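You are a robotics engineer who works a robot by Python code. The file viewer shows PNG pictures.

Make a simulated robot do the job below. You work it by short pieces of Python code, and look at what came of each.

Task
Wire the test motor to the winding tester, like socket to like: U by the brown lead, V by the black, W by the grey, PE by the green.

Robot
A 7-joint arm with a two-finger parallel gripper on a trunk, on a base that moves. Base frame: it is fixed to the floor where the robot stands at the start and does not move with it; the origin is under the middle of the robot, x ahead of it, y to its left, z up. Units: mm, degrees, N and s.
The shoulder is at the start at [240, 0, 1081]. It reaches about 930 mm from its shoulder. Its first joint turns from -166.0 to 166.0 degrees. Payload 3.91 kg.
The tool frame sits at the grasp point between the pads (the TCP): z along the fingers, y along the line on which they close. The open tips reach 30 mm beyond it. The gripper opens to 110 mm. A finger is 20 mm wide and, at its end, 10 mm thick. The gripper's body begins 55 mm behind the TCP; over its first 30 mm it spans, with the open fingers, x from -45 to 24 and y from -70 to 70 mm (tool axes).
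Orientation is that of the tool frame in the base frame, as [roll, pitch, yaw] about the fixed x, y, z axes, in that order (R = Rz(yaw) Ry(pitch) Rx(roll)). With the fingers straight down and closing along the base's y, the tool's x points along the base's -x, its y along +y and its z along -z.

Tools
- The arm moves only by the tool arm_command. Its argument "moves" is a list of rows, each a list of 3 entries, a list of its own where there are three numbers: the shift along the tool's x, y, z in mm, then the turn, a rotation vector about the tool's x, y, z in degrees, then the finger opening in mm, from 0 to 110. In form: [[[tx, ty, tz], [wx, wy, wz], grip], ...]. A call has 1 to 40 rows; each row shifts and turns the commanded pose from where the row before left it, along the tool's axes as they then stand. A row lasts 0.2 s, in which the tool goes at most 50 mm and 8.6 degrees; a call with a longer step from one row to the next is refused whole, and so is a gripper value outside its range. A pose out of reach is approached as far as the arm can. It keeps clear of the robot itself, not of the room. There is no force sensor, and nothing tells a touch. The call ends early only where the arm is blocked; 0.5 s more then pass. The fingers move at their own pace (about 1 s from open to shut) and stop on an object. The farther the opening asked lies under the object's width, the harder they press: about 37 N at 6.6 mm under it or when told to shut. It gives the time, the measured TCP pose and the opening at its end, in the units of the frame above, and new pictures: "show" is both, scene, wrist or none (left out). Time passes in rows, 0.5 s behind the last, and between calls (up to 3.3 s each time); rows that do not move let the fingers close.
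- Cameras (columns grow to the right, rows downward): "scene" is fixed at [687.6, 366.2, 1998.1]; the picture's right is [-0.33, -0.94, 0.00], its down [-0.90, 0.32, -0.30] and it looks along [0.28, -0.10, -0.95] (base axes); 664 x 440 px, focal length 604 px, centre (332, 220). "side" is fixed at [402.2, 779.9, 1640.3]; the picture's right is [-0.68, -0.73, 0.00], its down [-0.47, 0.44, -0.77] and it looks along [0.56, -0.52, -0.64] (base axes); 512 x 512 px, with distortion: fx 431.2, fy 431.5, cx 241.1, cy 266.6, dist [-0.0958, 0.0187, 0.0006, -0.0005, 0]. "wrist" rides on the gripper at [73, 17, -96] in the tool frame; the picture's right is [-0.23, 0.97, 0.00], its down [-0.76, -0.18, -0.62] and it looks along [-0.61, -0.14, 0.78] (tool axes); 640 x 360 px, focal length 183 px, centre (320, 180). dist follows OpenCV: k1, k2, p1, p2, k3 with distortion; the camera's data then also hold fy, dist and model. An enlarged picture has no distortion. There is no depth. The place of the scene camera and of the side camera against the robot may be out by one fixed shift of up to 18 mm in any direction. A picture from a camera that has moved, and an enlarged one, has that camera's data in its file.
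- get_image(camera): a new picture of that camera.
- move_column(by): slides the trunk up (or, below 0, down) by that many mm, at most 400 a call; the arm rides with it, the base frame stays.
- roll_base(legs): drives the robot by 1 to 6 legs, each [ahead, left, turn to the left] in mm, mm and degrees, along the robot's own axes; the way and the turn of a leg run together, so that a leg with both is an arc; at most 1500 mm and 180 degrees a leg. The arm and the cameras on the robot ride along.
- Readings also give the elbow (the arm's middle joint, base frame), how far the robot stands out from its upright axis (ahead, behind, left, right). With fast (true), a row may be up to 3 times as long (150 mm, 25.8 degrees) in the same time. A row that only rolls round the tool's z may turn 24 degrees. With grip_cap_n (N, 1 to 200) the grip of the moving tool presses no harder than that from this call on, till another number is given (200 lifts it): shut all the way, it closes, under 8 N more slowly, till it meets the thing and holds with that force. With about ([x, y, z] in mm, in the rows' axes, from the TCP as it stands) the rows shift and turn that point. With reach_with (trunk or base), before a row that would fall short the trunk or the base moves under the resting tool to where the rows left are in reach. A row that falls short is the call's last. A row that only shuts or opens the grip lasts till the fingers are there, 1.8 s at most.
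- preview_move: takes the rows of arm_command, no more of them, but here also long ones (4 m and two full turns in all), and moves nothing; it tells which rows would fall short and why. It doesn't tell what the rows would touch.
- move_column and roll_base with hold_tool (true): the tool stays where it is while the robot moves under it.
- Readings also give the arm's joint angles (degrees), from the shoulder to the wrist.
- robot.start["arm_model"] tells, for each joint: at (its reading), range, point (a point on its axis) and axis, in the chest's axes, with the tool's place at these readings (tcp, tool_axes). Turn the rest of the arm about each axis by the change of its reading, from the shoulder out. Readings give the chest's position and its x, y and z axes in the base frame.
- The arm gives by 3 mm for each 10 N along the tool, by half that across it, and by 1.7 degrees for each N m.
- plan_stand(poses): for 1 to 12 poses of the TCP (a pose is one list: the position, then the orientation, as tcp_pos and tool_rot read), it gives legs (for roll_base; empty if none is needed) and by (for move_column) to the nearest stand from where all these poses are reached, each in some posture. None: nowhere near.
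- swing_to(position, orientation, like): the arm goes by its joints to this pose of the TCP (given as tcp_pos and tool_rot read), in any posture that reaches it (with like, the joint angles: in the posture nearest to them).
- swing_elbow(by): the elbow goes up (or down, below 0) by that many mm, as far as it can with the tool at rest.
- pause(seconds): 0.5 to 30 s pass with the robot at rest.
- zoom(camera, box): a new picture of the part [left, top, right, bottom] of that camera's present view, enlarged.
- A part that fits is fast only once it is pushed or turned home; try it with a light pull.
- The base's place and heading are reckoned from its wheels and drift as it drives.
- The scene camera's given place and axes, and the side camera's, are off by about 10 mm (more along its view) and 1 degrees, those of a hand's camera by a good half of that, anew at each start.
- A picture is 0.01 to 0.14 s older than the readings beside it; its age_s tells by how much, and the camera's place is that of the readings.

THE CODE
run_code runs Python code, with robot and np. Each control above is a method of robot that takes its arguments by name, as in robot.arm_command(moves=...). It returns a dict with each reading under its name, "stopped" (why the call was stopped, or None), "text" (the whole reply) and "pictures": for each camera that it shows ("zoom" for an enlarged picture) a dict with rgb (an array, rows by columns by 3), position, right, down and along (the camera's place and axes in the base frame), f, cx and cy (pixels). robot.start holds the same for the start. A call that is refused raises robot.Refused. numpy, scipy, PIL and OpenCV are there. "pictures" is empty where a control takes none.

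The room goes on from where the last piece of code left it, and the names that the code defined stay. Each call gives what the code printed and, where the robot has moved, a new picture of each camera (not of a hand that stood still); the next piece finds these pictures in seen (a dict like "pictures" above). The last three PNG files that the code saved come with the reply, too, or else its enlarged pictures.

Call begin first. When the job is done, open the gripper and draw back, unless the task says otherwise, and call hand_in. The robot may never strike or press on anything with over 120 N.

Request:
begin()

```text
The code runs in /workdir/runs/start0.
t: 0.0
tcp_pos: [424.4, 244.0, 1077.2]
tool_rot: [180.0, -0.1, -180.0]
gripper_width: 110.0
joint angles: [-114.8, 92.6, 54.2, 130.5, -117.1, -114.5, -22.5]
elbow: [114.7, 338.8, 1117.7]
trunk travel left (down, up): [-596.0, 86.0]
robot x, y, heading: [2.4, -2.4, -0.2]
stands out: [472.0, 340.0, 408.0, 340.0]
chest position: [139.2, -0.4, 1081.4]
chest axes: [[1.0, 0.0, 0.0], [0.0, 1.0, 0.0], [0.0, 0.0, 1.0]]
at 0 s; pictures: scene, wrist, side
```

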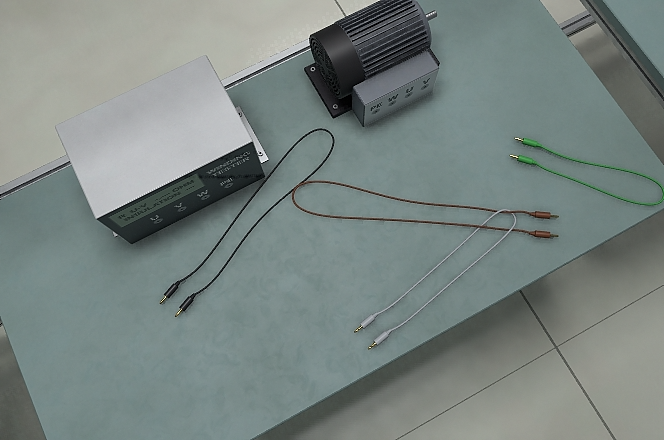

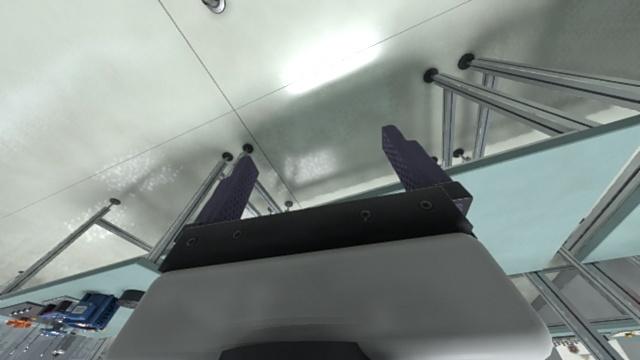

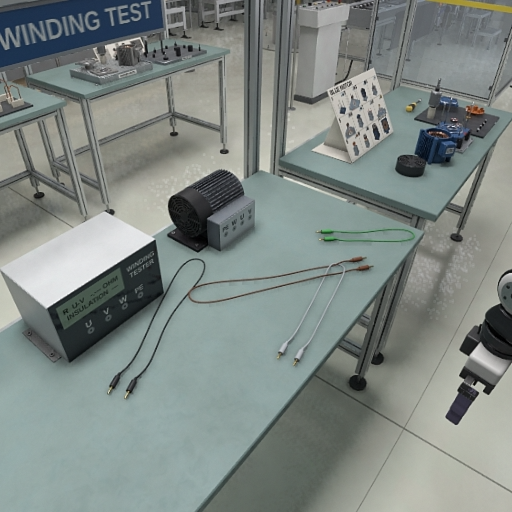

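```python
from PIL import Image
import json
print(robot.start.keys())
print(robot.start['arm_model'])
for k,v in robot.start['pictures'].items():
    print(k,{a:b for a,b in v.items() if a!='rgb'})
def save(p,n):
    Image.fromarray(np.asarray(p['rgb']).astype(np.uint8)).save(n)
z1=robot.zoom(camera='scene',box=[100,130,280,250])['pictures']['zoom']; save(z1,'z1.png')
z2=robot.zoom(camera='scene',box=[330,30,470,130])['pictures']['zoom']; save(z2,'z2.png')
z3=robot.zoom(camera='side',box=[40,230,180,370])['pictures']['zoom']; save(z3,'z3.png')
print({a:b for a,b in z1.items() if a!='rgb'}, z1['rgb'].shape)
```

```text
dict_keys(['stopped', 'text', 't', 'tcp_pos', 'tool_rot', 'gripper_width', 'joint angles', 'elbow', 'trunk travel left (down, up)', 'robot x, y, heading', 'stands out', 'chest position', 'chest axes', 'pictures', 'arm_model'])
{'at': [-114.82, 92.6, 54.21, 130.5, -117.07, -114.51, -22.51], 'range': [[-164.0, 164.0], [-66.0, 124.0], [-147.0, 147.0], [2.0, 147.0], [-164.0, 164.0], [-115.0, 115.0], [-172.0, 172.0]], 'point': [[100.0, 0.0, 100.0], [100.0, 0.0, 0.0], [54.7, 97.9, 4.9], [-24.6, 337.6, 36.9], [78.1, 329.0, 99.3], [283.9, 243.8, 200.9], [283.9, 243.8, 130.9]], 'axis': [[0.0, 0.0, -1.0], [0.9076, 0.4197, 0.0], [-0.4193, 0.9067, 0.0453], [0.5154, 0.2788, -0.8103], [0.8406, -0.3482, 0.4148], [-0.3828, -0.9238, 0.0003], [-0.0002, -0.0002, -1.0]], 'slides': [False, False, False, False, False, False, False], 'tcp': [283.9, 243.7, -4.1], 'tool_axes': [[-1.0, 0.0, 0.0002], [0.0, 1.0, -0.0002], [-0.0002, -0.0002, -1.0]]}
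scene {'position': array([ 687.6,  366.2, 1998.1]), 'right': array([-0.3335, -0.9428,  0.    ]), 'down': array([-0.8991,  0.318 , -0.3008]), 'along': array([ 0.2836, -0.1003, -0.9537]), 'f': 604.4, 'cx': 332.0, 'cy': 220.0, 'age_s': 0.021}
wrist {'position': array([ 350.9,  260.7, 1173.2]), 'right': array([2.261e-01, 9.741e-01, 3.000e-04]), 'down': array([ 0.7611, -0.1768,  0.624 ]), 'along': array([ 0.608 , -0.1408, -0.7814]), 'f': 183.4, 'cx': 320.0, 'cy': 180.0, 'age_s': 0.029}
side {'position': array([ 402.2,  779.9, 1640.3]), 'right': array([-0.6796, -0.7336,  0.    ]), 'down': array([-0.471 ,  0.4363, -0.7667]), 'along': array([ 0.5624, -0.521 , -0.642 ]), 'f': 431.2, 'cx': 241.1, 'cy': 266.6, 'fy': 431.5, 'dist': array([-0.0958,  0.0187,  0.0006, -0.0005,  0.    ]), 'model': 'radial', 'age_s': 0.031}
{'position': array([ 687.6,  366.2, 1998.1]), 'right': array([-0.3335, -0.9428,  0.    ]), 'down': array([-0.8991,  0.318 , -0.3008]), 'along': array([ 0.2836, -0.1003, -0.9537]), 'f': 2216.3, 'cx': 852.7, 'cy': 330.0, 'age_s': 0.021} (440, 664, 3)
at 0 s; pictures: z1.png, z2.png, z3.png
```

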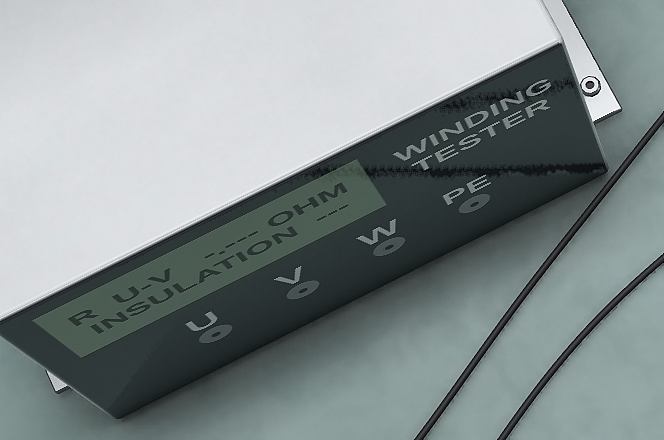

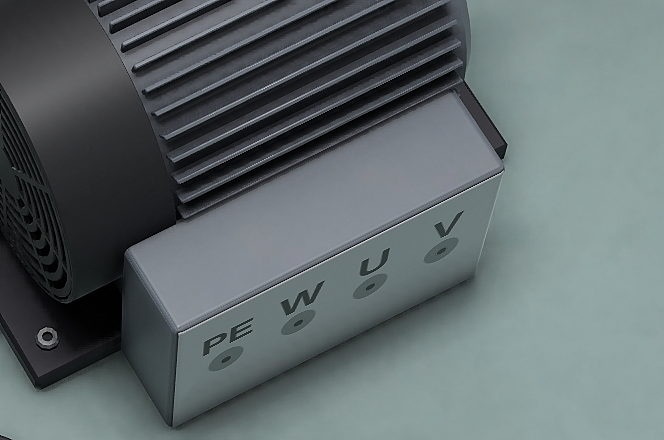

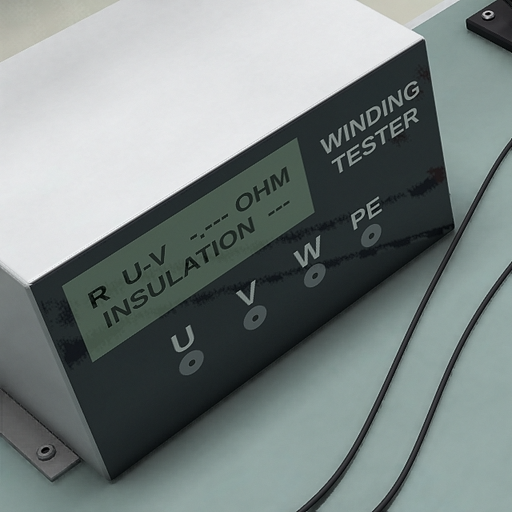

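```python
z4=robot.zoom(camera='side',box=[185,180,275,270])['pictures']['zoom']; save(z4,'z4.png')
z5=robot.zoom(camera='scene',box=[130,260,240,333])['pictures']['zoom']; save(z5,'z5.png')
z6=robot.zoom(camera='side',box=[80,340,165,425])['pictures']['zoom']; save(z6,'z6.png')
```

```text
at 0 s; pictures: z4.png, z5.png, z6.png
```

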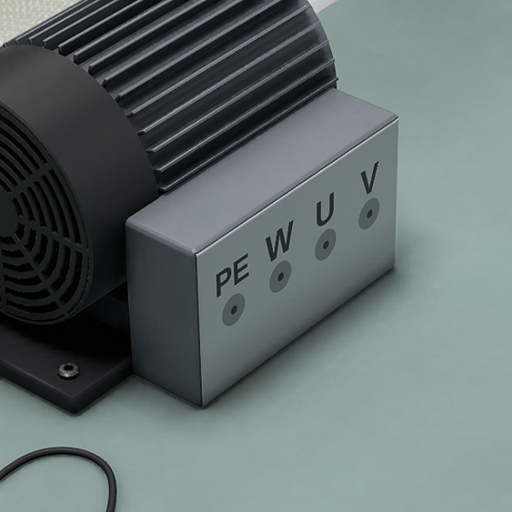

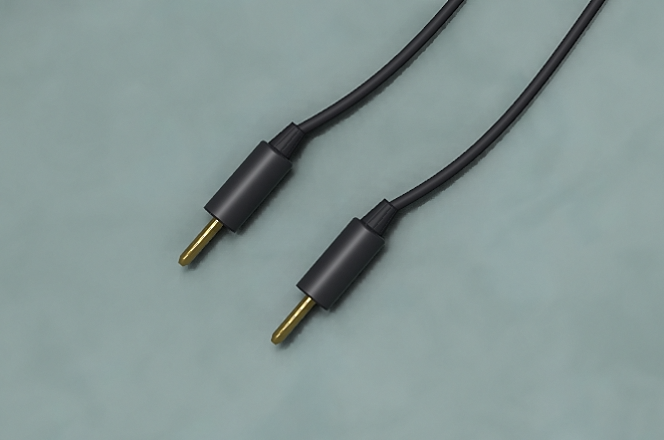

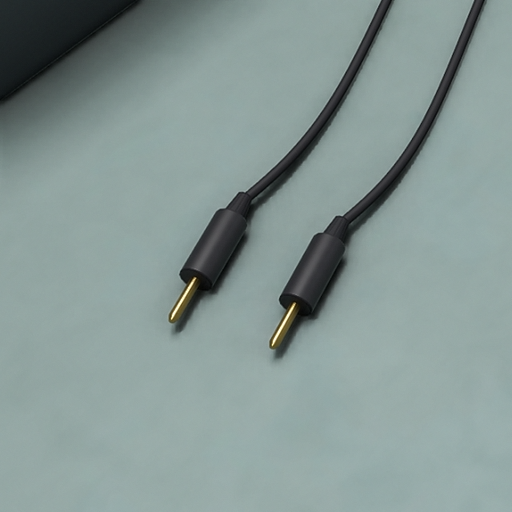

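```python
import cv2
from scipy.spatial.transform import Rotation as Rot
np.set_printoptions(precision=1,suppress=True,linewidth=160)
def ray(p,u,v):
    fx=p['f']; fy=p.get('fy',fx)
    if 'dist' in p:
        K=np.array([[fx,0,p['cx']],[0,fy,p['cy']],[0,0,1]])
        x,y=cv2.undistortPoints(np.array([[[u,v]]],float),K,np.array(p['dist'],float))[0,0]
    else: x=(u-p['cx'])/fx;y=(v-p['cy'])/fy
    d=np.array(p['along'])+x*np.array(p['right'])+y*np.array(p['down'])
    return np.array(p['position'],float),d/np.linalg.norm(d)
def tri(rs):
    A=np.zeros((3,3));b=np.zeros(3)
    for o,d in rs:
        M=np.eye(3)-np.outer(d,d);A+=M;b+=M@o
    X=np.linalg.solve(A,b)
    return X,np.array([np.linalg.norm(np.cross(X-o,d)) for o,d in rs])
def onz(r,z):
    o,d=r; return o+d*(z-o[2])/d[2]
def proj(p,X):
    d=np.array(X,float)-np.array(p['position'])
    c=np.array([d@p['right'],d@p['down'],d@p['along']])
    x,y=c[:2]/c[2]
    if 'dist' in p:
        k=p['dist'];r2=x*x+y*y;s=1+k[0]*r2+k[1]*r2*r2
        x,y=x*s+2*k[2]*x*y+k[3]*(r2+2*x*x),y*s+k[2]*(r2+2*y*y)+2*k[3]*x*y
    return np.array([p['cx']+p['f']*x,p['cy']+p.get('fy',p['f'])*y])
for n,a,b in [('tU',(215,334),(191,362)),('tV',(302,290),(255,317)),('tW',(389,247),(314,275)),('tPE',(474,204),(371,236)),('t bl',(118,418),(110,480)),('t br',(607,171),(454,228)),('t tr',(560,42),(425,38))]:
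    print(n,*tri([ray(z1,*a),ray(z3,*b)]))
for n,a,b in [('mPE',(226,359),(234,310)),('mW',(298,323),(280,277)),('mU',(370,287),(325,244)),('mV',(441,251),(369,213)),('m bl',(174,427),(203,406)),('m tl',(178,333),(196,252)),('m tr',(504,171),(398,117)),('m br',(476,277),(395,268))]:
    print(n,*tri([ray(z2,*a),ray(z4,*b)]))
for n,a,b in [('tip1',(182,263),(172,321)),('tip2',(274,342),(272,347)),('b1',(220,219),(196,280)),('b2',(312,298),(295,305)),('e1',(300,129),(246,196)),('e2',(392,205),(343,220))]:
    print(n,*tri([ray(z5,*a),ray(z6,*b)]))
S=robot.start['pictures']['scene'];D=robot.start['pictures']['side']
for n,a,b in [('grey1',(354,332),(278,360)),('grey2',(368,349),(294,367)),('br1',(559,216),(367,257)),('br2',(559,237),(375,266)),('gr1',(514,139),(316,232)),('gr2',(510,156),(318,239))]:
    print(n,*tri([ray(S,*a),ray(D,*b)]))
```

```text
tU [1139.2  574.8  871.5] [7.6 7.6]
tV [1146.9  523.7  872.2] [6.8 6.8]
tW [1154.9  472.8  872.2] [6.6 6.6]
tPE [1163.   421.7  871.6] [5.7 5.7]
t bl [1132.   648.6  817.6] [9. 9.]
t br [1177.8  346.3  821. ] [5.1 5.1]
t tr [1170.5  350.6 1010.8] [4. 4.]
mPE [1215.7   85.3  872.7] [2.5 2.5]
mW [1222.    46.4  872.6] [2.4 2.4]
mU [1227.9    7.5  873.5] [2.2 2.2]
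mV [1234.1  -31.8  873.5] [1.8 1.8]
m bl [1214.4  109.6  820.8] [3.1 3.1]
m tl [1209.9  114.7  926.7] [2.6 2.6]
m tr [1238.1  -56.8  924.4] [1.6 1.6]
m br [1242.5  -62.6  817. ] [2.2 2.2]
tip1 [994.4 623.8 817.4] [8. 8.]
tip2 [959.6 602.  816.7] [7.7 7.7]
b1 [1004.1  608.2  817.8] [7.8 7.8]
b2 [969.  586.3 817.6] [7.6 7.6]
e1 [1023.5  574.9  820.4] [7.5 7.5]
e2 [989.1 552.9 819.1] [7. 7.]
grey1 [812.  278.2 812.3] [1.5 1.5]
grey2 [772.9 263.8 809.8] [1.8 1.8]
br1 [ 890.4 -197.8  822.3] [0.2 0.2]
br2 [ 849.4 -178.4  822.7] [0.9 0.9]
gr1 [1078.2 -181.4  825.3] [0.9 0.9]
gr2 [1046.3 -155.2  826.9] [2.7 2.7]
at 0 s; pictures: none, as the robot has not moved
```

```python
for uv in [(250,440),(520,290),(664,205),(540,0),(0,195),(310,47),(48,440)]:
    print(uv,onz(ray(S,*uv),815))
a=robot.zoom(camera='side',box=[352,265,512,425])['pictures']['zoom']; save(a,'z4.png')
a=robot.zoom(camera='scene',box=[460,180,570,253])['pictures']['zoom']; save(a,'z5.png')
a=robot.zoom(camera='scene',box=[250,120,400,220])['pictures']['zoom']; save(a,'z6.png')
```

```text
(250, 440) [689.4 525.7 815. ]
(520, 290) [778.2 -60.7 815. ]
(664, 205) [ 841.  -416.6  815. ]
(540, 0) [1382.8 -391.3  815. ]
(0, 195) [1321.1  874.5  815. ]
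(310, 47) [1441.8  152.1  815. ]
(48, 440) [813.4 876.4 815. ]
at 0 s; pictures: z4.png, z5.png, z6.png
```

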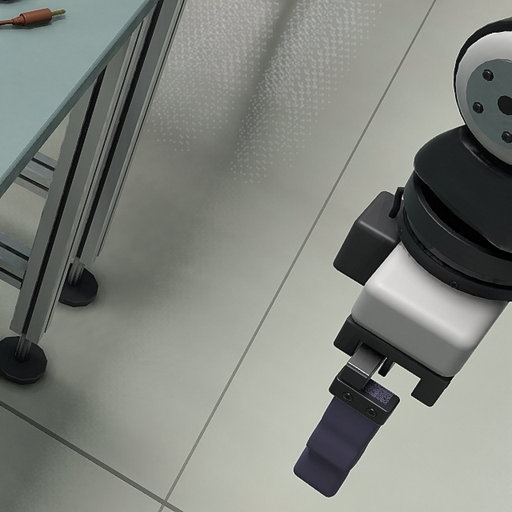

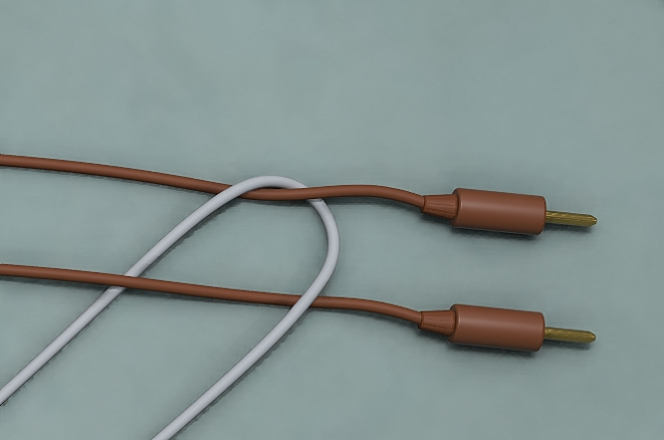

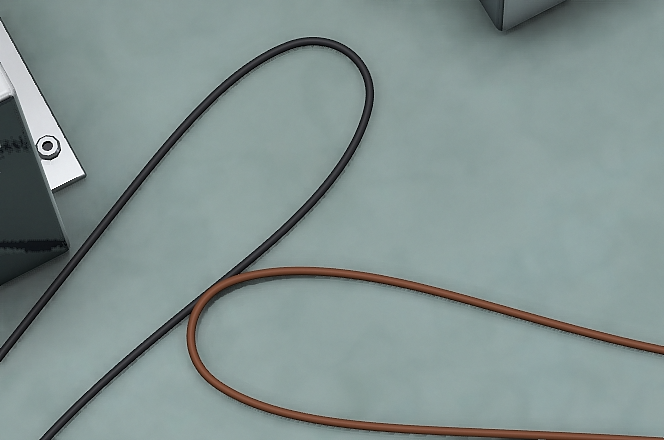

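```python
import time
def Rof(rpy): return Rot.from_euler('xyz',rpy,degrees=True).as_matrix()
def rpy(R): return Rot.from_matrix(R).as_euler('xyz',degrees=True)
def Rtool(head,tilt):
    # pin heading (deg, about z); fingers lean forward by tilt; camera behind the plug
    h=np.radians(head);t=np.radians(tilt)
    f=np.array([np.cos(h),np.sin(h),0]);up=np.array([0,0,1.])
    z=f*np.sin(t)-up*np.cos(t); x=-f*np.cos(t)-up*np.sin(t)
    return np.c_[x,np.cross(z,x),z]
poses=[]
for P,h in [((1110,570,890),9),((1205,-36,890),9),((1015,590,840),121),((980,570,840),121),((900,-165,840),-108),((860,-145,840),-108),((1070,-215,840),80),((1040,-190,840),80),((815,245,840),105),((778,230,840),105)]:
    poses.append(list(P)+list(rpy(Rtool(h,30))))
try:
    r=robot.plan_stand(poses=poses);print(r['text'])
except Exception as e:
    print(e)
    r=robot.plan_stand(poses=[[p[:3],p[3:]] for p in poses]);print(r['text'])
```

```text
legs: [[450.0, 0.0, 0.0], [0.0, 0.0, 15.0]]
by: -300.0
at 0 s; pictures: scene, wrist, side
```

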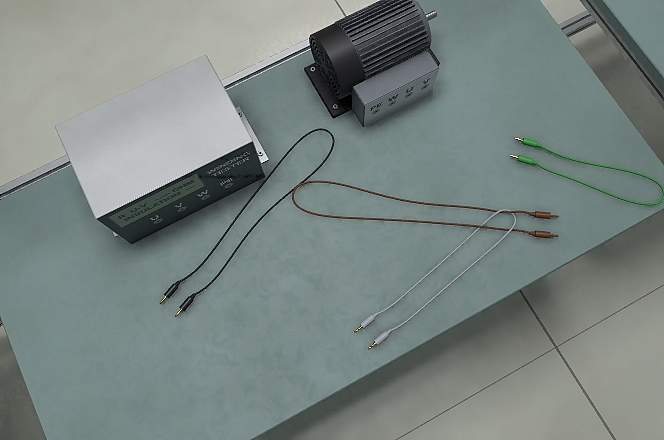

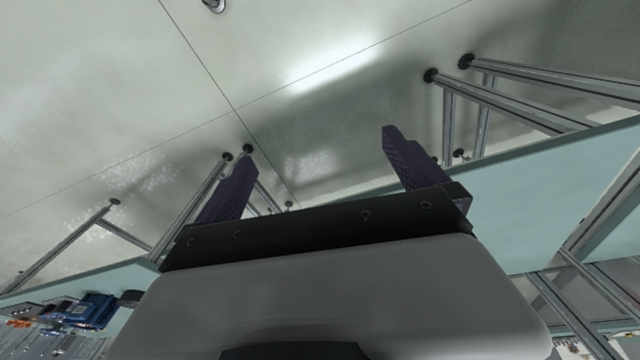

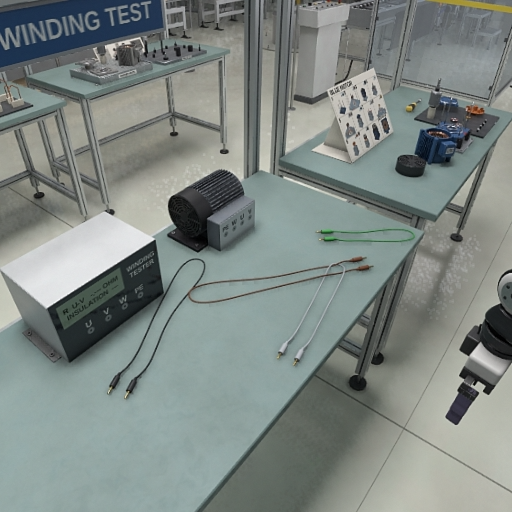

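```python
from scipy.optimize import least_squares
AM=robot.start['arm_model']
q0=np.array(AM['at']);QR=np.array(AM['range']);PT=np.array(AM['point']);AX=np.array(AM['axis']);AX=AX/np.linalg.norm(AX,axis=1)[:,None]
def fk(q):
    R=np.eye(3);t=np.zeros(3);pts=[]
    for i in range(7):
        pts.append(R@PT[i]+t)
        Ri=Rot.from_rotvec(AX[i]*np.radians(q[i]-q0[i])).as_matrix()
        t=R@(PT[i]-Ri@PT[i])+t;R=R@Ri
    return R@np.array(AM['tcp'])+t,R@np.array(AM['tool_axes']).T,np.array(pts)
def iks(P,R,chest,hd,n=14,seed=0):
    Rc=Rot.from_euler('z',hd,degrees=True).as_matrix()
    p=Rc.T@(np.array(P)-chest);Rr=Rc.T@R
    Rr=Rot.from_matrix(Rr)
    rng=np.random.default_rng(seed);out=[]
    for k in range(n):
        qi=np.clip(q0+rng.normal(0,45,7),QR[:,0]+1,QR[:,1]-1)
        def f(q):
            a,b,_=fk(q)
            return np.r_[a-p,200*(Rot.from_matrix(b)*Rr.inv()).as_rotvec()]
        s=least_squares(f,qi,bounds=(QR[:,0],QR[:,1]),max_nfev=40)
        if s.cost<1:
            m=np.min(np.minimum(s.x-QR[:,0],QR[:,1]-s.x))
            out.append((m,s.x,Rc@fk(s.x)[2][3]+chest))
    return sorted(out,key=lambda a:-a[0])
t0=time.time()
base=np.array([340,70]);hd=9
chest=np.array([base[0]+139*np.cos(np.radians(hd)),base[1]+139*np.sin(np.radians(hd)),1050])
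for p in poses:
    o=iks(p[:3],Rof(p[3:]),chest,hd,n=8)
    print(np.array(p[:3]),len(o))
    for a in o[:2]: print('    ',round(a[0]),a[1],a[2])
print(time.time()-t0)
```

```text
[1110  570  890] 1
     22 [-57.4  61.1  36.3  72.6 -45.4 -92.8  13.3] [726.8 400.5 900.8]
[1205  -36  890] 1
     14 [ -14.5   68.2   64.2   91.9  -38.8 -100.6  -58.5] [900.4 213.9 930.4]
[1015  590  840] 4
     7 [ -64.    79.3   79.7   69.7  -48.2 -107.8 -110.1] [713.1 436.7 989.4]
     1 [ -60.6   69.5   63.7   69.6  -30.  -114.3 -101.5] [725.  417.5 938.2]
[980 570 840] 5
     16 [ -70.9   92.6   97.9   81.7  -68.4  -98.6 -122.1] [ 673.8  455.5 1061.7]
     2 [ -70.4   75.9   78.4   81.9  -46.3 -112.6 -112.8] [674.4 446.1 969.4]
[ 900 -165  840] 5
     23 [-25.4  60.8  79.1 124.4 -82.5 -86.8  22.9] [857.5 258.4 880.2]
     22 [-27.4  80.   90.1 124.5 -92.5 -67.5  22. ] [882.2 289.6 987.5]
[ 860 -145  840] 5
     15 [-30.1  58.5  81.2 132.4 -81.5 -88.5  19.4] [838.6 275.7 866.7]
     14 [-28.9  52.4  77.8 132.7 -78.5 -94.6  20.4] [825.8 258.2 836.2]
[1070 -215  840] 5
     6 [  30.1  114.3  140.9   67.5 -121.   -85.3 -148.6] [ 884.8  -35.5 1173.1]
     4 [  17.2   91.5   97.5   67.5  -81.4 -110.8 -153.7] [ 927.5   21.6 1054.7]
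[1040 -190  840] 4
     5 [  26.9  119.4  140.7   79.4 -121.8  -81.2 -153.4] [ 880.6  -14.2 1202.7]
     2 [  11.2   90.2   95.1   79.4  -81.2 -113.4 -159.9] [ 934.5   58.7 1047.9]
[815 245 840] 7
     0 [ -72.5   90.8   97.4  147.   -79.3 -115.  -169.8] [ 663.6  458.4 1050.1]
     0 [ -72.5   90.8   97.4  147.   -79.3 -115.  -169.8] [ 663.6  458.4 1050.1]
[778 230 840] 0
13.12052583694458
at 0 s; pictures: none, as the robot has not moved
```

```python
r=robot.roll_base(legs=[[0,70,0],[0,0,9],[335,-52,0]]);print(r['text'])
```

```text
t: 4.0
tcp_pos: [720.1, 382.0, 1076.3]
tool_rot: [179.9, 0.0, -170.7]
gripper_width: 110.0
joint angles: [-114.8, 92.6, 54.2, 130.5, -117.1, -114.5, -22.5]
elbow: [402.1, 422.9, 1118.4]
trunk travel left (down, up): [-596.0, 86.0]
robot x, y, heading: [341.3, 72.4, 9.4]
stands out: [473.0, 340.0, 408.0, 340.0]
chest position: [478.5, 95.4, 1081.3]
chest axes: [[0.987, 0.1609, -0.0004], [-0.1609, 0.987, 0.0], [0.0004, 0.0001, 1.0]]
at 4 s; pictures: scene, wrist, side
```

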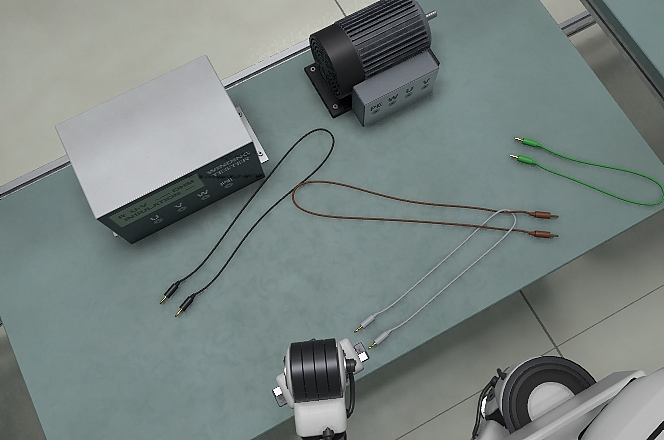

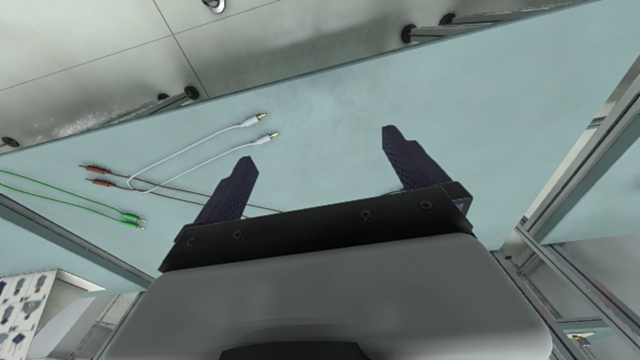

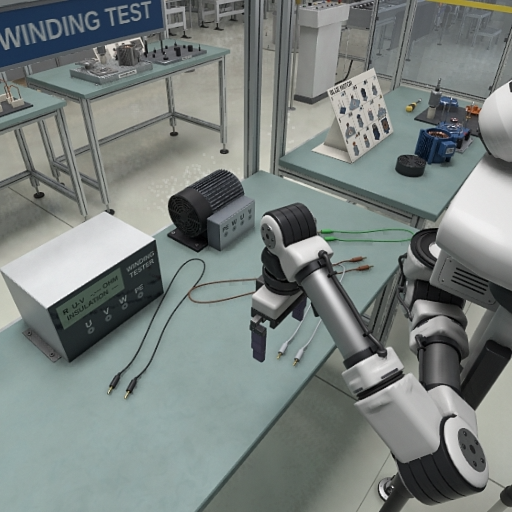

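```python
ST={'r':r,'grip':110}
def upd(r):
    if 'tcp_pos' in r: ST['r']=r
    return r
def cur():
    r=ST['r'];return np.array(r['tcp_pos'],float),Rof(r['tool_rot'])
def mkrows(wps,grip,step=30,astep=6,start=None):
    P,R=start if start is not None else cur();rows=[]
    for P1,R1 in wps:
        P1=np.array(P1,float)
        w=Rot.from_matrix(R.T@R1).as_rotvec();ang=np.degrees(np.linalg.norm(w))
        n=max(1,int(np.ceil(np.linalg.norm(P1-P)/step)),int(np.ceil(ang/astep)))
        dP=(P1-P)/n;dR=Rot.from_rotvec(w/n).as_matrix()
        for i in range(n):
            rows.append([[float(v) for v in R.T@dP],[float(v) for v in np.degrees(w/n)],float(grip)])
            R=R@dR
        P=P1
    return rows
def status(r=None):
    r=r or ST['r']
    print('t',r['t'],'P',np.array(r['tcp_pos']),'rot',np.array(r['tool_rot']),'w',r['gripper_width'],'q',np.array(r['joint angles']),'elbow',np.array(r['elbow']),'chest z',r['chest position'][2],'STOP:' +str(r['stopped']) if r['stopped'] else '')
def run(rows,**kw):
    for i in range(0,len(rows),40):
        r=upd(robot.arm_command(moves=rows[i:i+40],**kw))
        if r['stopped']: print(r['text']);break
    return r
def go(wps,grip=None,step=30,astep=6,quiet=False,**kw):
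    if grip is not None: ST['grip']=grip
    r=run(mkrows(wps,ST['grip'],step,astep),**kw)
    if not quiet: status()
    return r
def prev(wps,step=45,astep=8):
    r=robot.preview_move(moves=mkrows(wps,ST['grip'],step,astep)[:40]);print(r['text']);return r
def grip(w,**kw):
    ST['grip']=w
    r=run([[[0,0,0],[0,0,0],float(w)]],**kw);status();return r
HD=9.0
nn=np.array([np.cos(np.radians(HD)),np.sin(np.radians(HD)),0]);ll=np.array([-nn[1],nn[0],0]);UP=np.array([0,0,1.])
wp=[((900,450,1020),Rtool(9,30)),((1000,480,940),Rtool(9,30))]
prev(wp)
```

```text
every row is in reach
at 4 s; pictures: scene, wrist, side
```

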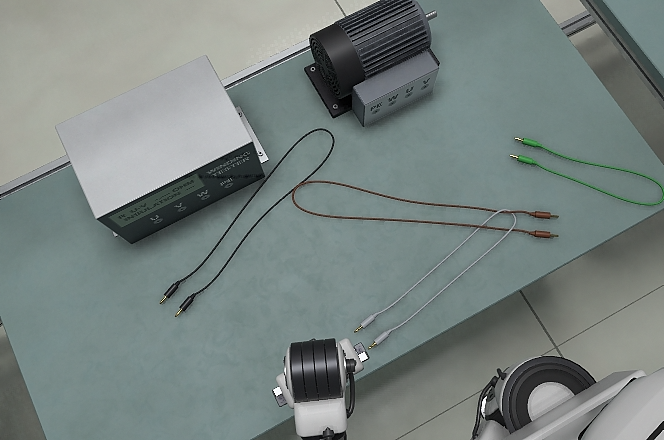

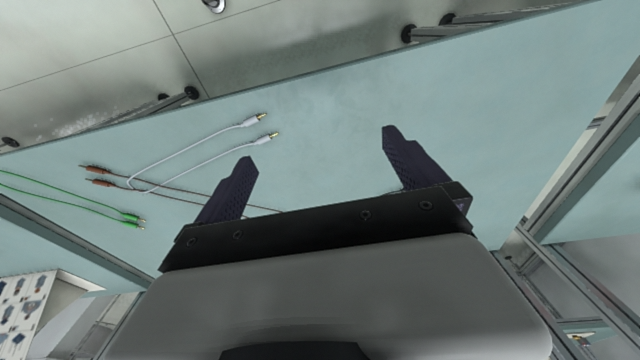

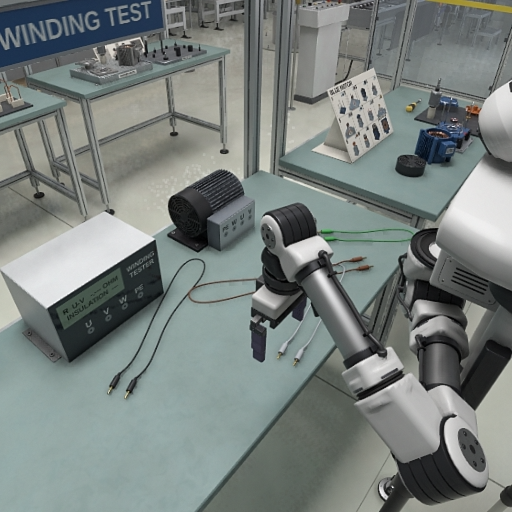

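```python
r=go(wp)
print(r['text'])
```

```text
t 6.9 P [999.4 478.3 941.2] rot [-179.6   29.8 -170.8] w 110.0 q [-91.7  84.7  80.1 108.3 -80.1 -72.3 -16.3] elbow [ 544.   472.  1048.2] chest z 1076.4 
t: 6.9
tcp_pos: [999.4, 478.3, 941.2]
tool_rot: [-179.6, 29.8, -170.8]
gripper_width: 110.0
joint angles: [-91.7, 84.7, 80.1, 108.3, -80.1, -72.3, -16.3]
elbow: [544.0, 472.0, 1048.2]
joints allow a turn about the tool's z of: [190.0, -160.0]
trunk travel left (down, up): [-596.0, 86.0]
robot x, y, heading: [341.8, 72.4, 9.4]
stands out: [740.0, 340.0, 422.0, 340.0]
chest position: [479.3, 96.6, 1076.4]
chest axes: [[0.987, 0.161, 0.0], [-0.161, 0.987, 0.0], [0.0, 0.0, 1.0]]
at 7 s; pictures: scene, wrist, side
```

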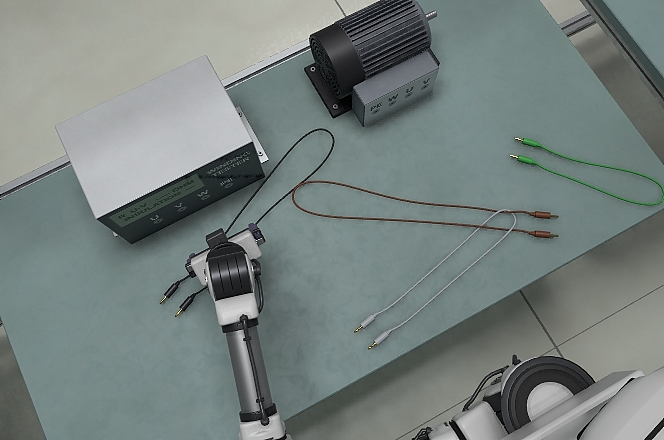

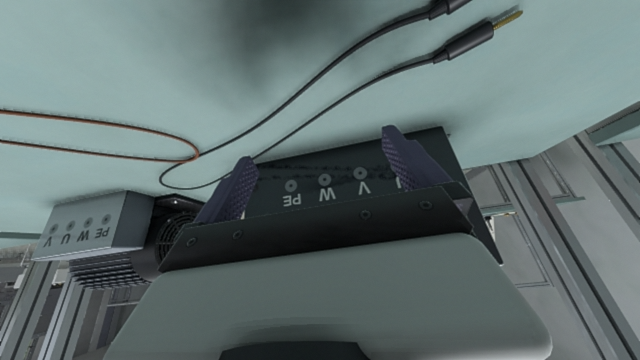

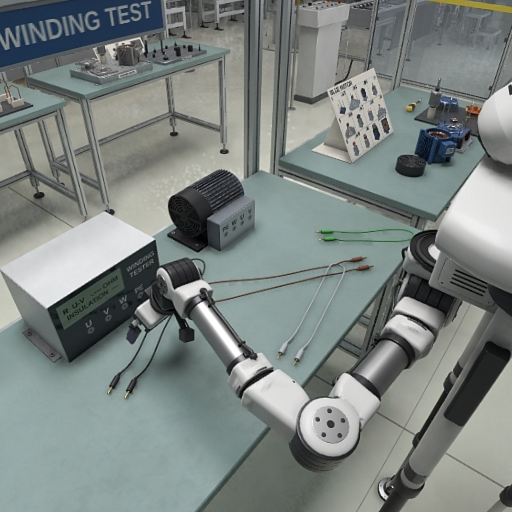

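```python
def zm(cam,c,half,name=None):
    W,H={'wrist':(640,360),'scene':(664,440),'side':(512,512)}[cam]
    hx=half;hy=half*H/W
    cx=min(max(c[0],hx),W-hx);cy=min(max(c[1],hy),H-hy)
    rr=robot.zoom(camera=cam,box=[float(cx-hx),float(cy-hy),float(cx+hx),float(cy+hy)])
    p=rr['pictures']['zoom']
    if 'tcp_pos' in rr: upd(rr)
    p['P'],p['R']=cur()
    if name: save(p,name)
    return p
a=zm('wrist',(330,178),64,'a.png');print({k:v for k,v in a.items() if k!='rgb'},a['rgb'].shape)
b=zm('side',(165,305),50,'b.png')
print(seen['wrist']['position'])
```

```text
{'position': array([888.3, 478.5, 987.4]), 'right': array([0. , 1. , 0.1]), 'down': array([ 0.4, -0.1,  0.9]), 'along': array([ 0.9,  0. , -0.4]), 'f': 916.9, 'cx': 270.0, 'cy': 190.0, 'age_s': 0.021, 'P': array([999.4, 478.3, 941.2]), 'R': array([[-0.9, -0.2,  0.5],
       [-0.1,  1. ,  0.1],
       [-0.5, -0. , -0.9]])} (360, 640, 3)
[888.3 478.5 987.4]
at 7 s; pictures: a.png, b.png
```

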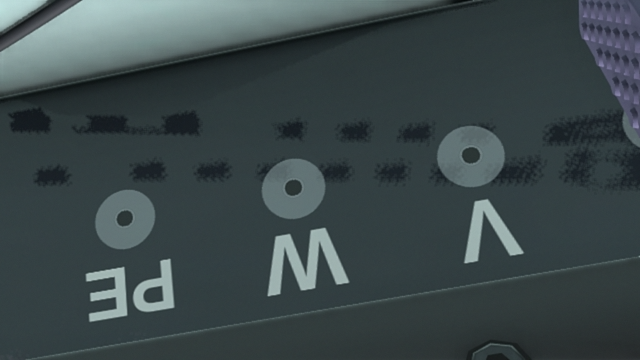

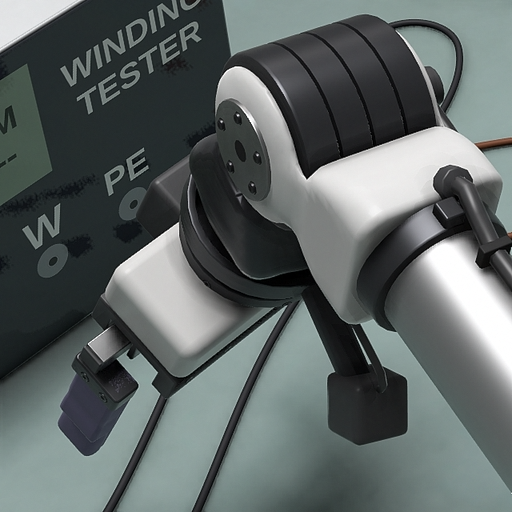

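```python
from scipy import ndimage as ndi
def onplane(r,P0,N):
    o,d=r;return o+d*((np.array(P0)-o)@N)/(d@N)
def findhole(p,X,search=12):
    # X: predicted 3d point. returns subpixel centre of dark hole in a lighter ring
    g=cv2.cvtColor(np.asarray(p['rgb']).astype(np.uint8),cv2.COLOR_RGB2GRAY).astype(float)
    uv=proj(p,X);s=p['f']/((np.array(X)-p['position'])@p['along'])
    if not(5<uv[0]<g.shape[1]-5 and 5<uv[1]<g.shape[0]-5): return None
    dog=ndi.gaussian_filter(g,3.2*s)-ndi.gaussian_filter(g,1.0*s)
    yy,xx=np.mgrid[:g.shape[0],:g.shape[1]]
    m=(xx-uv[0])**2+(yy-uv[1])**2<(search*s)**2
    i=np.argmax(np.where(m,dog,-1e9));v,u=np.unravel_index(i,g.shape)
    for it in range(3):
        rr=np.hypot(xx-u,yy-v)
        inn=np.median(g[rr<1.0*s]);ring=np.median(g[(rr>3.8*s)&(rr<5.2*s)])
        if ring-inn<12: return None
        w=np.clip(((ring-g)/(ring-inn)-0.3)/0.4,0,1)*(rr<3.8*s)
        u=(w*xx).sum()/w.sum();v=(w*yy).sum()/w.sum()
    rs=g[(rr>3.8*s)&(rr<5.2*s)]
    return dict(uv=np.array([u+.5,v+.5]),d=2*np.sqrt(w.sum()/np.pi)/s,q=np.std(rs)/(ring-inn))
SK={}
for n,uv in [('tV',(470.5,155.5)),('tW',(293.5,187.5)),('tPE',(125,218))]:
    SK[n]=onplane(ray(a,*uv),nn*1214.5,nn);print(n,SK[n],findhole(a,SK[n],4))
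SK['tU']=2*SK['tV']-SK['tW']
W0=seen['wrist']
for n,uv in [('mPE',(106,219)),('mW',(89,222)),('mU',(71,225)),('mV',(55,229))]:
    SK[n]=onplane(ray(W0,*uv),nn*1214.5,nn);print(n,SK[n])
P,R=cur()
np.set_printoptions(precision=3)
print(R.T@(a['position']-P),R.T@a['right'],R.T@a['down'],R.T@a['along'])
np.set_printoptions(precision=1)
```

```text
tV [1144.1  540.3  879.8] {'uv': array([471. , 155.3]), 'd': np.float64(5.183953221954244), 'q': np.float64(0.05667873602535836)}
tW [1152.6  486.1  880. ] {'uv': array([293.5, 187.8]), 'd': np.float64(5.1286480353150585), 'q': np.float64(0.04834559073876857)}
tPE [1161.3  431.7  880.2] {'uv': array([124.8, 218.5]), 'd': np.float64(5.051637164319963), 'q': np.float64(0.013862518986635416)}
mPE [1218.6   69.9  881.2]
mW [1224.9   30.   881.2]
mU [1231.8  -13.9  880.8]
mV [1238.   -52.8  883.2]
[ 72.181  17.3   -94.702] [-0.228  0.974 -0.001] [-0.762 -0.179 -0.623] [-0.606 -0.142  0.782]
at 7 s; pictures: none, as the robot has not moved
```

```python
rr=robot.zoom(camera='wrist',box=[266,142,394,214]);print(rr.keys());print(rr['text'])
rr=robot.get_image(camera='wrist');print(rr.keys());print(rr['text'])
rr=upd(robot.pause(seconds=0.5));print(rr['text'])
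pp=robot.get_image(camera='wrist')['pictures']['wrist']
P,R=cur();np.set_printoptions(precision=4)
print(pp['position'],R.T@(pp['position']-P),R.T@pp['right'],R.T@pp['down'],R.T@pp['along'])
np.set_printoptions(precision=1)
```

```text
dict_keys(['stopped', 'text', '5.00 times; it has an f, cx and cy of its own', 'pictures'])
5.00 times; it has an f, cx and cy of its own
dict_keys(['stopped', 'text', 'taken', 'pictures'])
taken
t: 7.4
tcp_pos: [999.4, 478.2, 941.3]
tool_rot: [-179.6, 29.9, -170.8]
gripper_width: 110.0
joint angles: [-91.7, 84.7, 80.0, 108.4, -80.1, -72.3, -16.4]
elbow: [544.0, 472.0, 1048.2]
trunk travel left (down, up): [-596.0, 86.0]
robot x, y, heading: [339.3, 72.8, 9.2]
stands out: [740.0, 340.0, 422.0, 340.0]
chest position: [479.3, 96.6, 1076.4]
chest axes: [[0.987, 0.1609, 0.0], [-0.1609, 0.987, 0.0], [0.0, 0.0, 1.0]]
[888.2 478.4 987.4] [ 72.1509  17.3149 -94.79  ] [-0.228   0.9736 -0.0005] [-0.7624 -0.1788 -0.6219] [-0.6056 -0.1415  0.7831]
at 7 s; pictures: scene, wrist, side, 021_zoom.png
```

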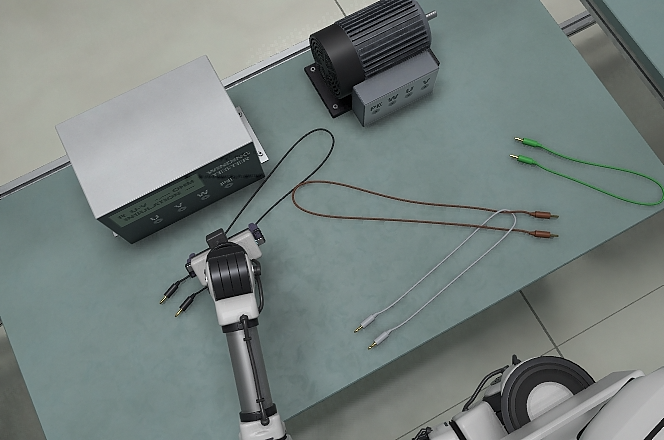

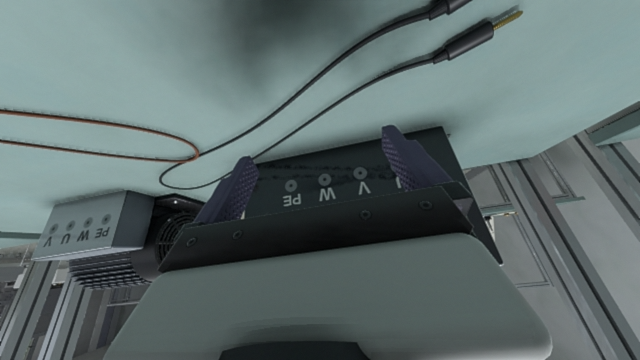

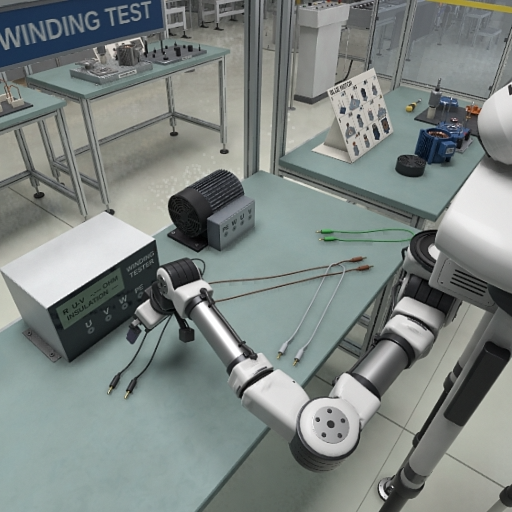

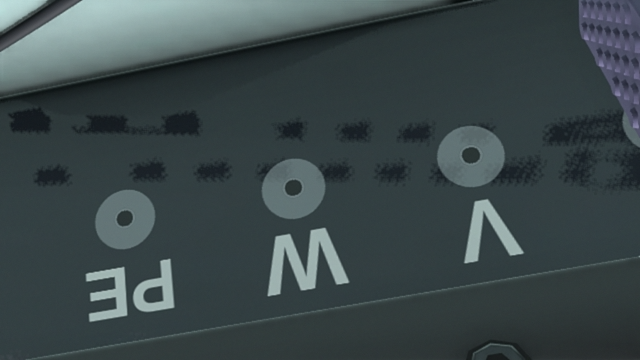

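```python
OBS=[]
def observe(names,search=12,half=54):
    out={}
    full=robot.get_image(camera='wrist')['pictures']['wrist']
    P,R=cur()
    for n in names:
        uv=proj(full,SK[n])
        if not(10<uv[0]<630 and 10<uv[1]<350): continue
        p=zm('wrist',uv,half)
        h=findhole(p,SK[n],search)
        if h is None or h['q']>0.15 or not 3.3<h['d']<6.5: continue
        xy=(h['uv']-[p['cx'],p['cy']])/p['f']
        out[n]=xy
    o=dict(P=P,R=R,C=np.array(full['position']),Rc=np.c_[full['right'],full['down'],full['along']],xy=out,q=np.array(ST['r']['joint angles']))
    return o
def T(n,l,z): return nn*n+ll*l+UP*z
def toT(P): return np.array([P@nn,P@ll,P[2]])
print({k:toT(v) for k,v in SK.items()})
TN=['tU','tV','tW','tPE'];MN=['mPE','mW','mU','mV']
def Rz(a): return Rot.from_euler('z',a,degrees=True).as_matrix()
OBS.append(observe(TN))
for n,l,z,h,t,ro in [(1110,370,910,9,30,0),(1110,280,910,9,30,0),(1100,320,970,9,15,0),(1080,380,930,-15,25,0),(1080,260,930,35,25,0),(1080,320,930,9,25,25),(1080,320,930,9,25,-25),(1030,320,915,9,38,0),(1120,330,905,9,30,0)]:
    go([(T(n,l,z),Rtool(h,t)@Rz(ro))],quiet=True);upd(robot.pause(seconds=0.5));status()
    o=observe(TN);OBS.append(o);print(list(o['xy']))
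```

```text
{'tV': array([1214.5,  354.6,  879.8]), 'tW': array([1214.5,  299.8,  880. ]), 'tPE': array([1214.5,  244.7,  880.2]), 'tU': array([1214.5,  409.4,  879.7]), 'mPE': array([1214.5, -121.6,  881.2]), 'mW': array([1214.5, -162. ,  881.2]), 'mU': array([1214.5, -206.5,  880.8]), 'mV': array([1214.5, -245.8,  883.2])}
t 9.0 P [1039.2  540.3  910.3] rot [ 179.7   30.1 -171.1] w 110.0 q [-85.4  81.8  81.6  93.  -78.7 -68.7  -6.4] elbow [ 582.5  468.8 1037.7] chest z 1083.4 
['tU', 'tV', 'tW']
t 10.6 P [1052.8  449.6  910.2] rot [-179.9   30.  -170.9] w 110.0 q [-83.6  82.5  83.5 105.2 -73.7 -70.1 -21.7] elbow [ 594.   471.7 1037.6] chest z 1081.8 
['tU', 'tW', 'tPE']
t 12.2 P [1036.8  489.7  969.3] rot [-180.    15.1 -171.1] w 110.0 q [-78.3  90.3  79.4  91.5 -87.2 -85.7 -12.7] elbow [ 627.8  469.5 1101.1] chest z 1092.0 
[]
t 14.1 P [1006.4  542.3  930.9] rot [179.7  24.9 164.8] w 110.0 q [-85.6  80.8  76.5  87.3 -90.1 -80.1  24.8] elbow [ 582.2  471.2 1041.9] chest z 1092.0 
[]
t 16.8 P [1026.   426.6  929.9] rot [-179.9   24.9 -144.9] w 110.0 q [-81.   84.1  81.5 111.7 -67.2 -85.7 -54.8] elbow [ 610.6  470.5 1054.9] chest z 1087.3 
[]
t 19.5 P [1016.9  484.9  929.8] rot [169.2  22.5 162.1] w 110.0 q [-86.8  85.7  80.9 102.3 -81.6 -75.6   9.9] elbow [ 574.7  472.7 1056.5] chest z 1078.1 
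['tU', 'tV', 'tW', 'tPE']
t 22.2 P [1017.4  484.5  929.8] rot [-169.    22.8 -144. ] w 110.0 q [-86.4  82.6  78.7 102.7 -78.7 -78.2 -39.3] elbow [ 576.1  473.  1042.2] chest z 1079.7 
['tV', 'tW']
t 24.2 P [966.9 478.9 917. ] rot [-179.9   38.1 -170.9] w 110.0 q [-101.1   77.1   81.9  117.2  -72.7  -66.   -14.9] elbow [ 487.6  453.8 1000.1] chest z 1076.7 
['tU', 'tV', 'tW', 'tPE']
t 25.9 P [1055.2  499.8  903.8] rot [ 180.    29.8 -171.1] w 110.0 q [-83.4  80.8  81.7  97.3 -75.5 -70.  -12.8] elbow [ 596.4  469.6 1024.2] chest z 1081.4 
['tV', 'tW', 'tPE']
at 26 s; pictures: scene, wrist, side, 091_zoom.png, 092_zoom.png, 093_zoom.png
```

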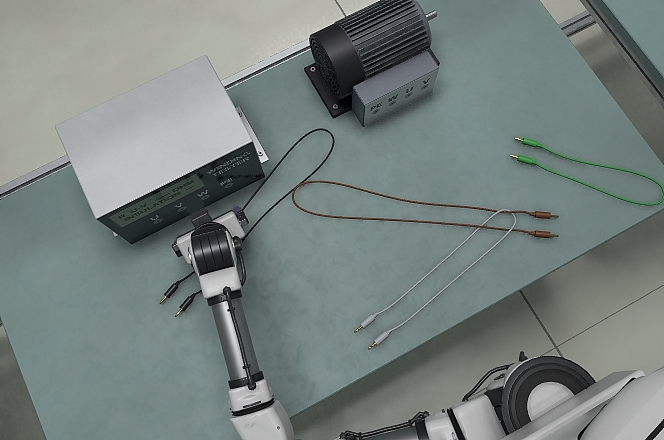

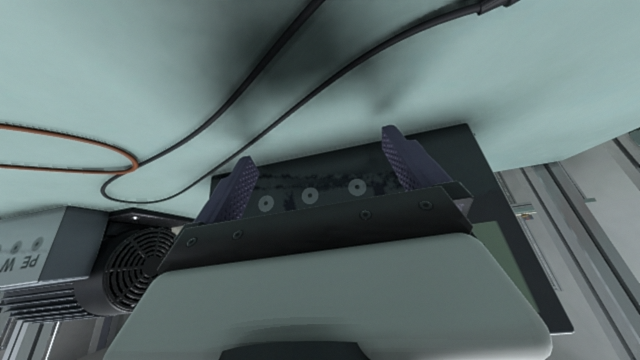

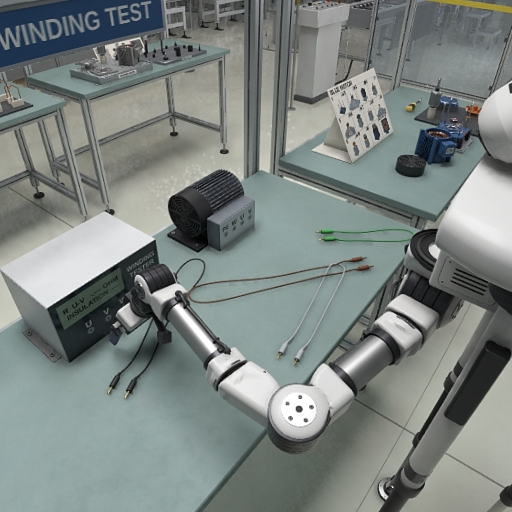

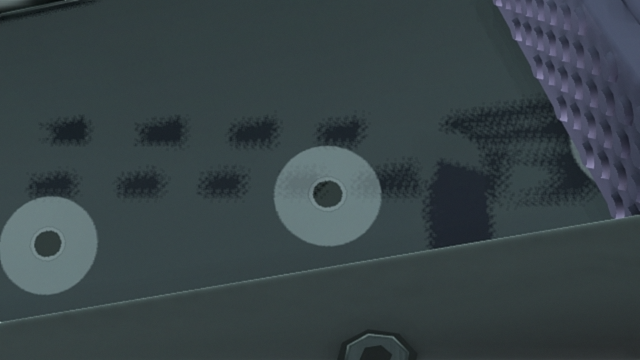

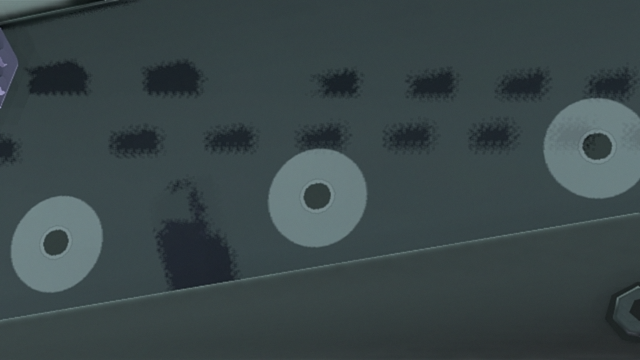

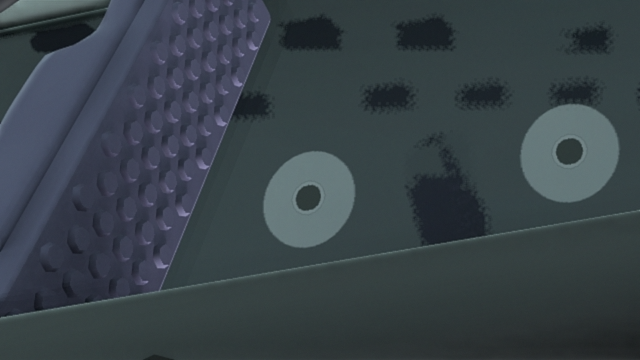

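```python
CN=np.mean([o['R'].T@(o['C']-o['P']) for o in OBS],0);print(CN,np.std([o['R'].T@(o['C']-o['P']) for o in OBS],0))
RN=Rot.from_matrix([o['R'].T@o['Rc'] for o in OBS]).mean().as_matrix()
print(np.round(np.degrees([Rot.from_matrix(RN.T@o['R'].T@o['Rc']).as_rotvec() for o in OBS]).std(0),3).tolist())
def ba(OBS,names,src='tcp',sp=0.5,sr=0.1,verbose=True):
    obs=[o for o in OBS if any(n in names for n in o['xy'])]
    def base(o):
        if src=='tcp': return o['P'],o['R']
        R=o['Rc']@RN.T
        if src=='cam': return o['C']-R@CN,R
        Rm=Rot.from_matrix([R,o['R']]).mean().as_matrix()
        return (o['P']+o['C']-R@CN)/2,Rm
    B=[base(o) for o in obs];K=len(names)
    def f(x):
        c=CN+x[:3];Rc=RN@Rot.from_rotvec(np.radians(x[3:6])).as_matrix()
        X={n:SK[n]+x[6+3*i:9+3*i] for i,n in enumerate(names)}
        res=list(x[:3]/6)+list(x[3:6]/0.7)
        for j,(o,(P,R)) in enumerate(zip(obs,B)):
            e=x[6+3*K+6*j:12+3*K+6*j]
            R=R@Rot.from_rotvec(np.radians(e[3:])).as_matrix();P=P+e[:3]
            res+=list(e[:3]/sp)+list(e[3:]/sr)
            for n,xy in o['xy'].items():
                if n not in names: continue
                d=Rc.T@(R.T@(X[n]-P)-c)
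                res+=list((d[:2]/d[2]-xy)/0.0005)
        return np.array(res)
    s=least_squares(f,np.zeros(6+3*K+6*len(obs)),loss='soft_l1',f_scale=2)
    x=s.x;cov=np.linalg.pinv(s.jac.T@s.jac);sd=np.sqrt(np.diag(cov))
    X={n:SK[n]+x[6+3*i:9+3*i] for i,n in enumerate(names)}
    if verbose:
        print(src,'cost',round(s.cost,1),'dof',len(s.fun)-len(x),'cam',np.round(x[:6],2).tolist(),'sd',np.round(sd[:6],2).tolist())
        for i,n in enumerate(names): print('  ',n,toT(X[n]),sd[6+3*i:9+3*i])
        E=x[6+3*K:].reshape(-1,6);print('  pose errs rms',np.round(np.sqrt((E**2).mean(0)),2).tolist())
        k=6
        for o in obs:
            k+=6
            for n in o['xy']:
                if n in names:
                    if np.abs(s.fun[k:k+2]).max()>3: print('  outlier',n,o['P'],s.fun[k:k+2])
                    k+=2
    return CN+x[:3],RN@Rot.from_rotvec(np.radians(x[3:6])).as_matrix(),X
for src in ['tcp','cam','both']: res=ba(OBS,TN,src)
```

```text
[ 72.8  16.9 -96.5] [0.7 0.8 0.7]
[0.091, 0.068, 0.039]
tcp cost 9.0 dof 32 cam [4.66, 2.95, -14.44, -0.28, 0.66, 0.28] sd [1.3, 1.43, 3.66, 0.27, 0.3, 0.36]
   tU [1179.7  409.1  902.8] [2.  1.2 3.2]
   tV [1179.8  359.1  902.8] [1.7 1.2 3.1]
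   tW [1179.9  309.   902.8] [1.7 1.2 3.1]
   tPE [1180.1  258.9  902.8] [1.7 1.3 3.1]
  pose errs rms [0.18, 0.47, 0.32, 0.03, 0.02, 0.02]
cam cost 5.6 dof 32 cam [4.2, 2.65, -4.26, -0.25, 0.75, 0.31] sd [1.33, 1.4, 3.33, 0.28, 0.28, 0.37]
   tU [1183.6  408.8  894.7] [1.9 1.2 3. ]
   tV [1184.   359.1  894.5] [1.7 1.2 2.9]
   tW [1184.2  309.4  894.5] [1.6 1.2 2.9]
   tPE [1184.5  259.7  894.4] [1.7 1.3 2.9]
  pose errs rms [0.1, 0.3, 0.37, 0.02, 0.02, 0.02]
both cost 4.5 dof 32 cam [4.46, 2.83, -9.09, -0.27, 0.71, 0.29] sd [1.29, 1.39, 3.5, 0.27, 0.28, 0.36]
   tU [1181.7  409.   898.6] [1.9 1.2 3.1]
   tV [1182.   359.1  898.5] [1.7 1.2 3. ]
   tW [1182.1  309.3  898.5] [1.6 1.2 3. ]
   tPE [1182.3  259.4  898.4] [1.7 1.3 3. ]
  pose errs rms [0.1, 0.32, 0.19, 0.02, 0.02, 0.02]
at 26 s; pictures: none, as the robot has not moved
```

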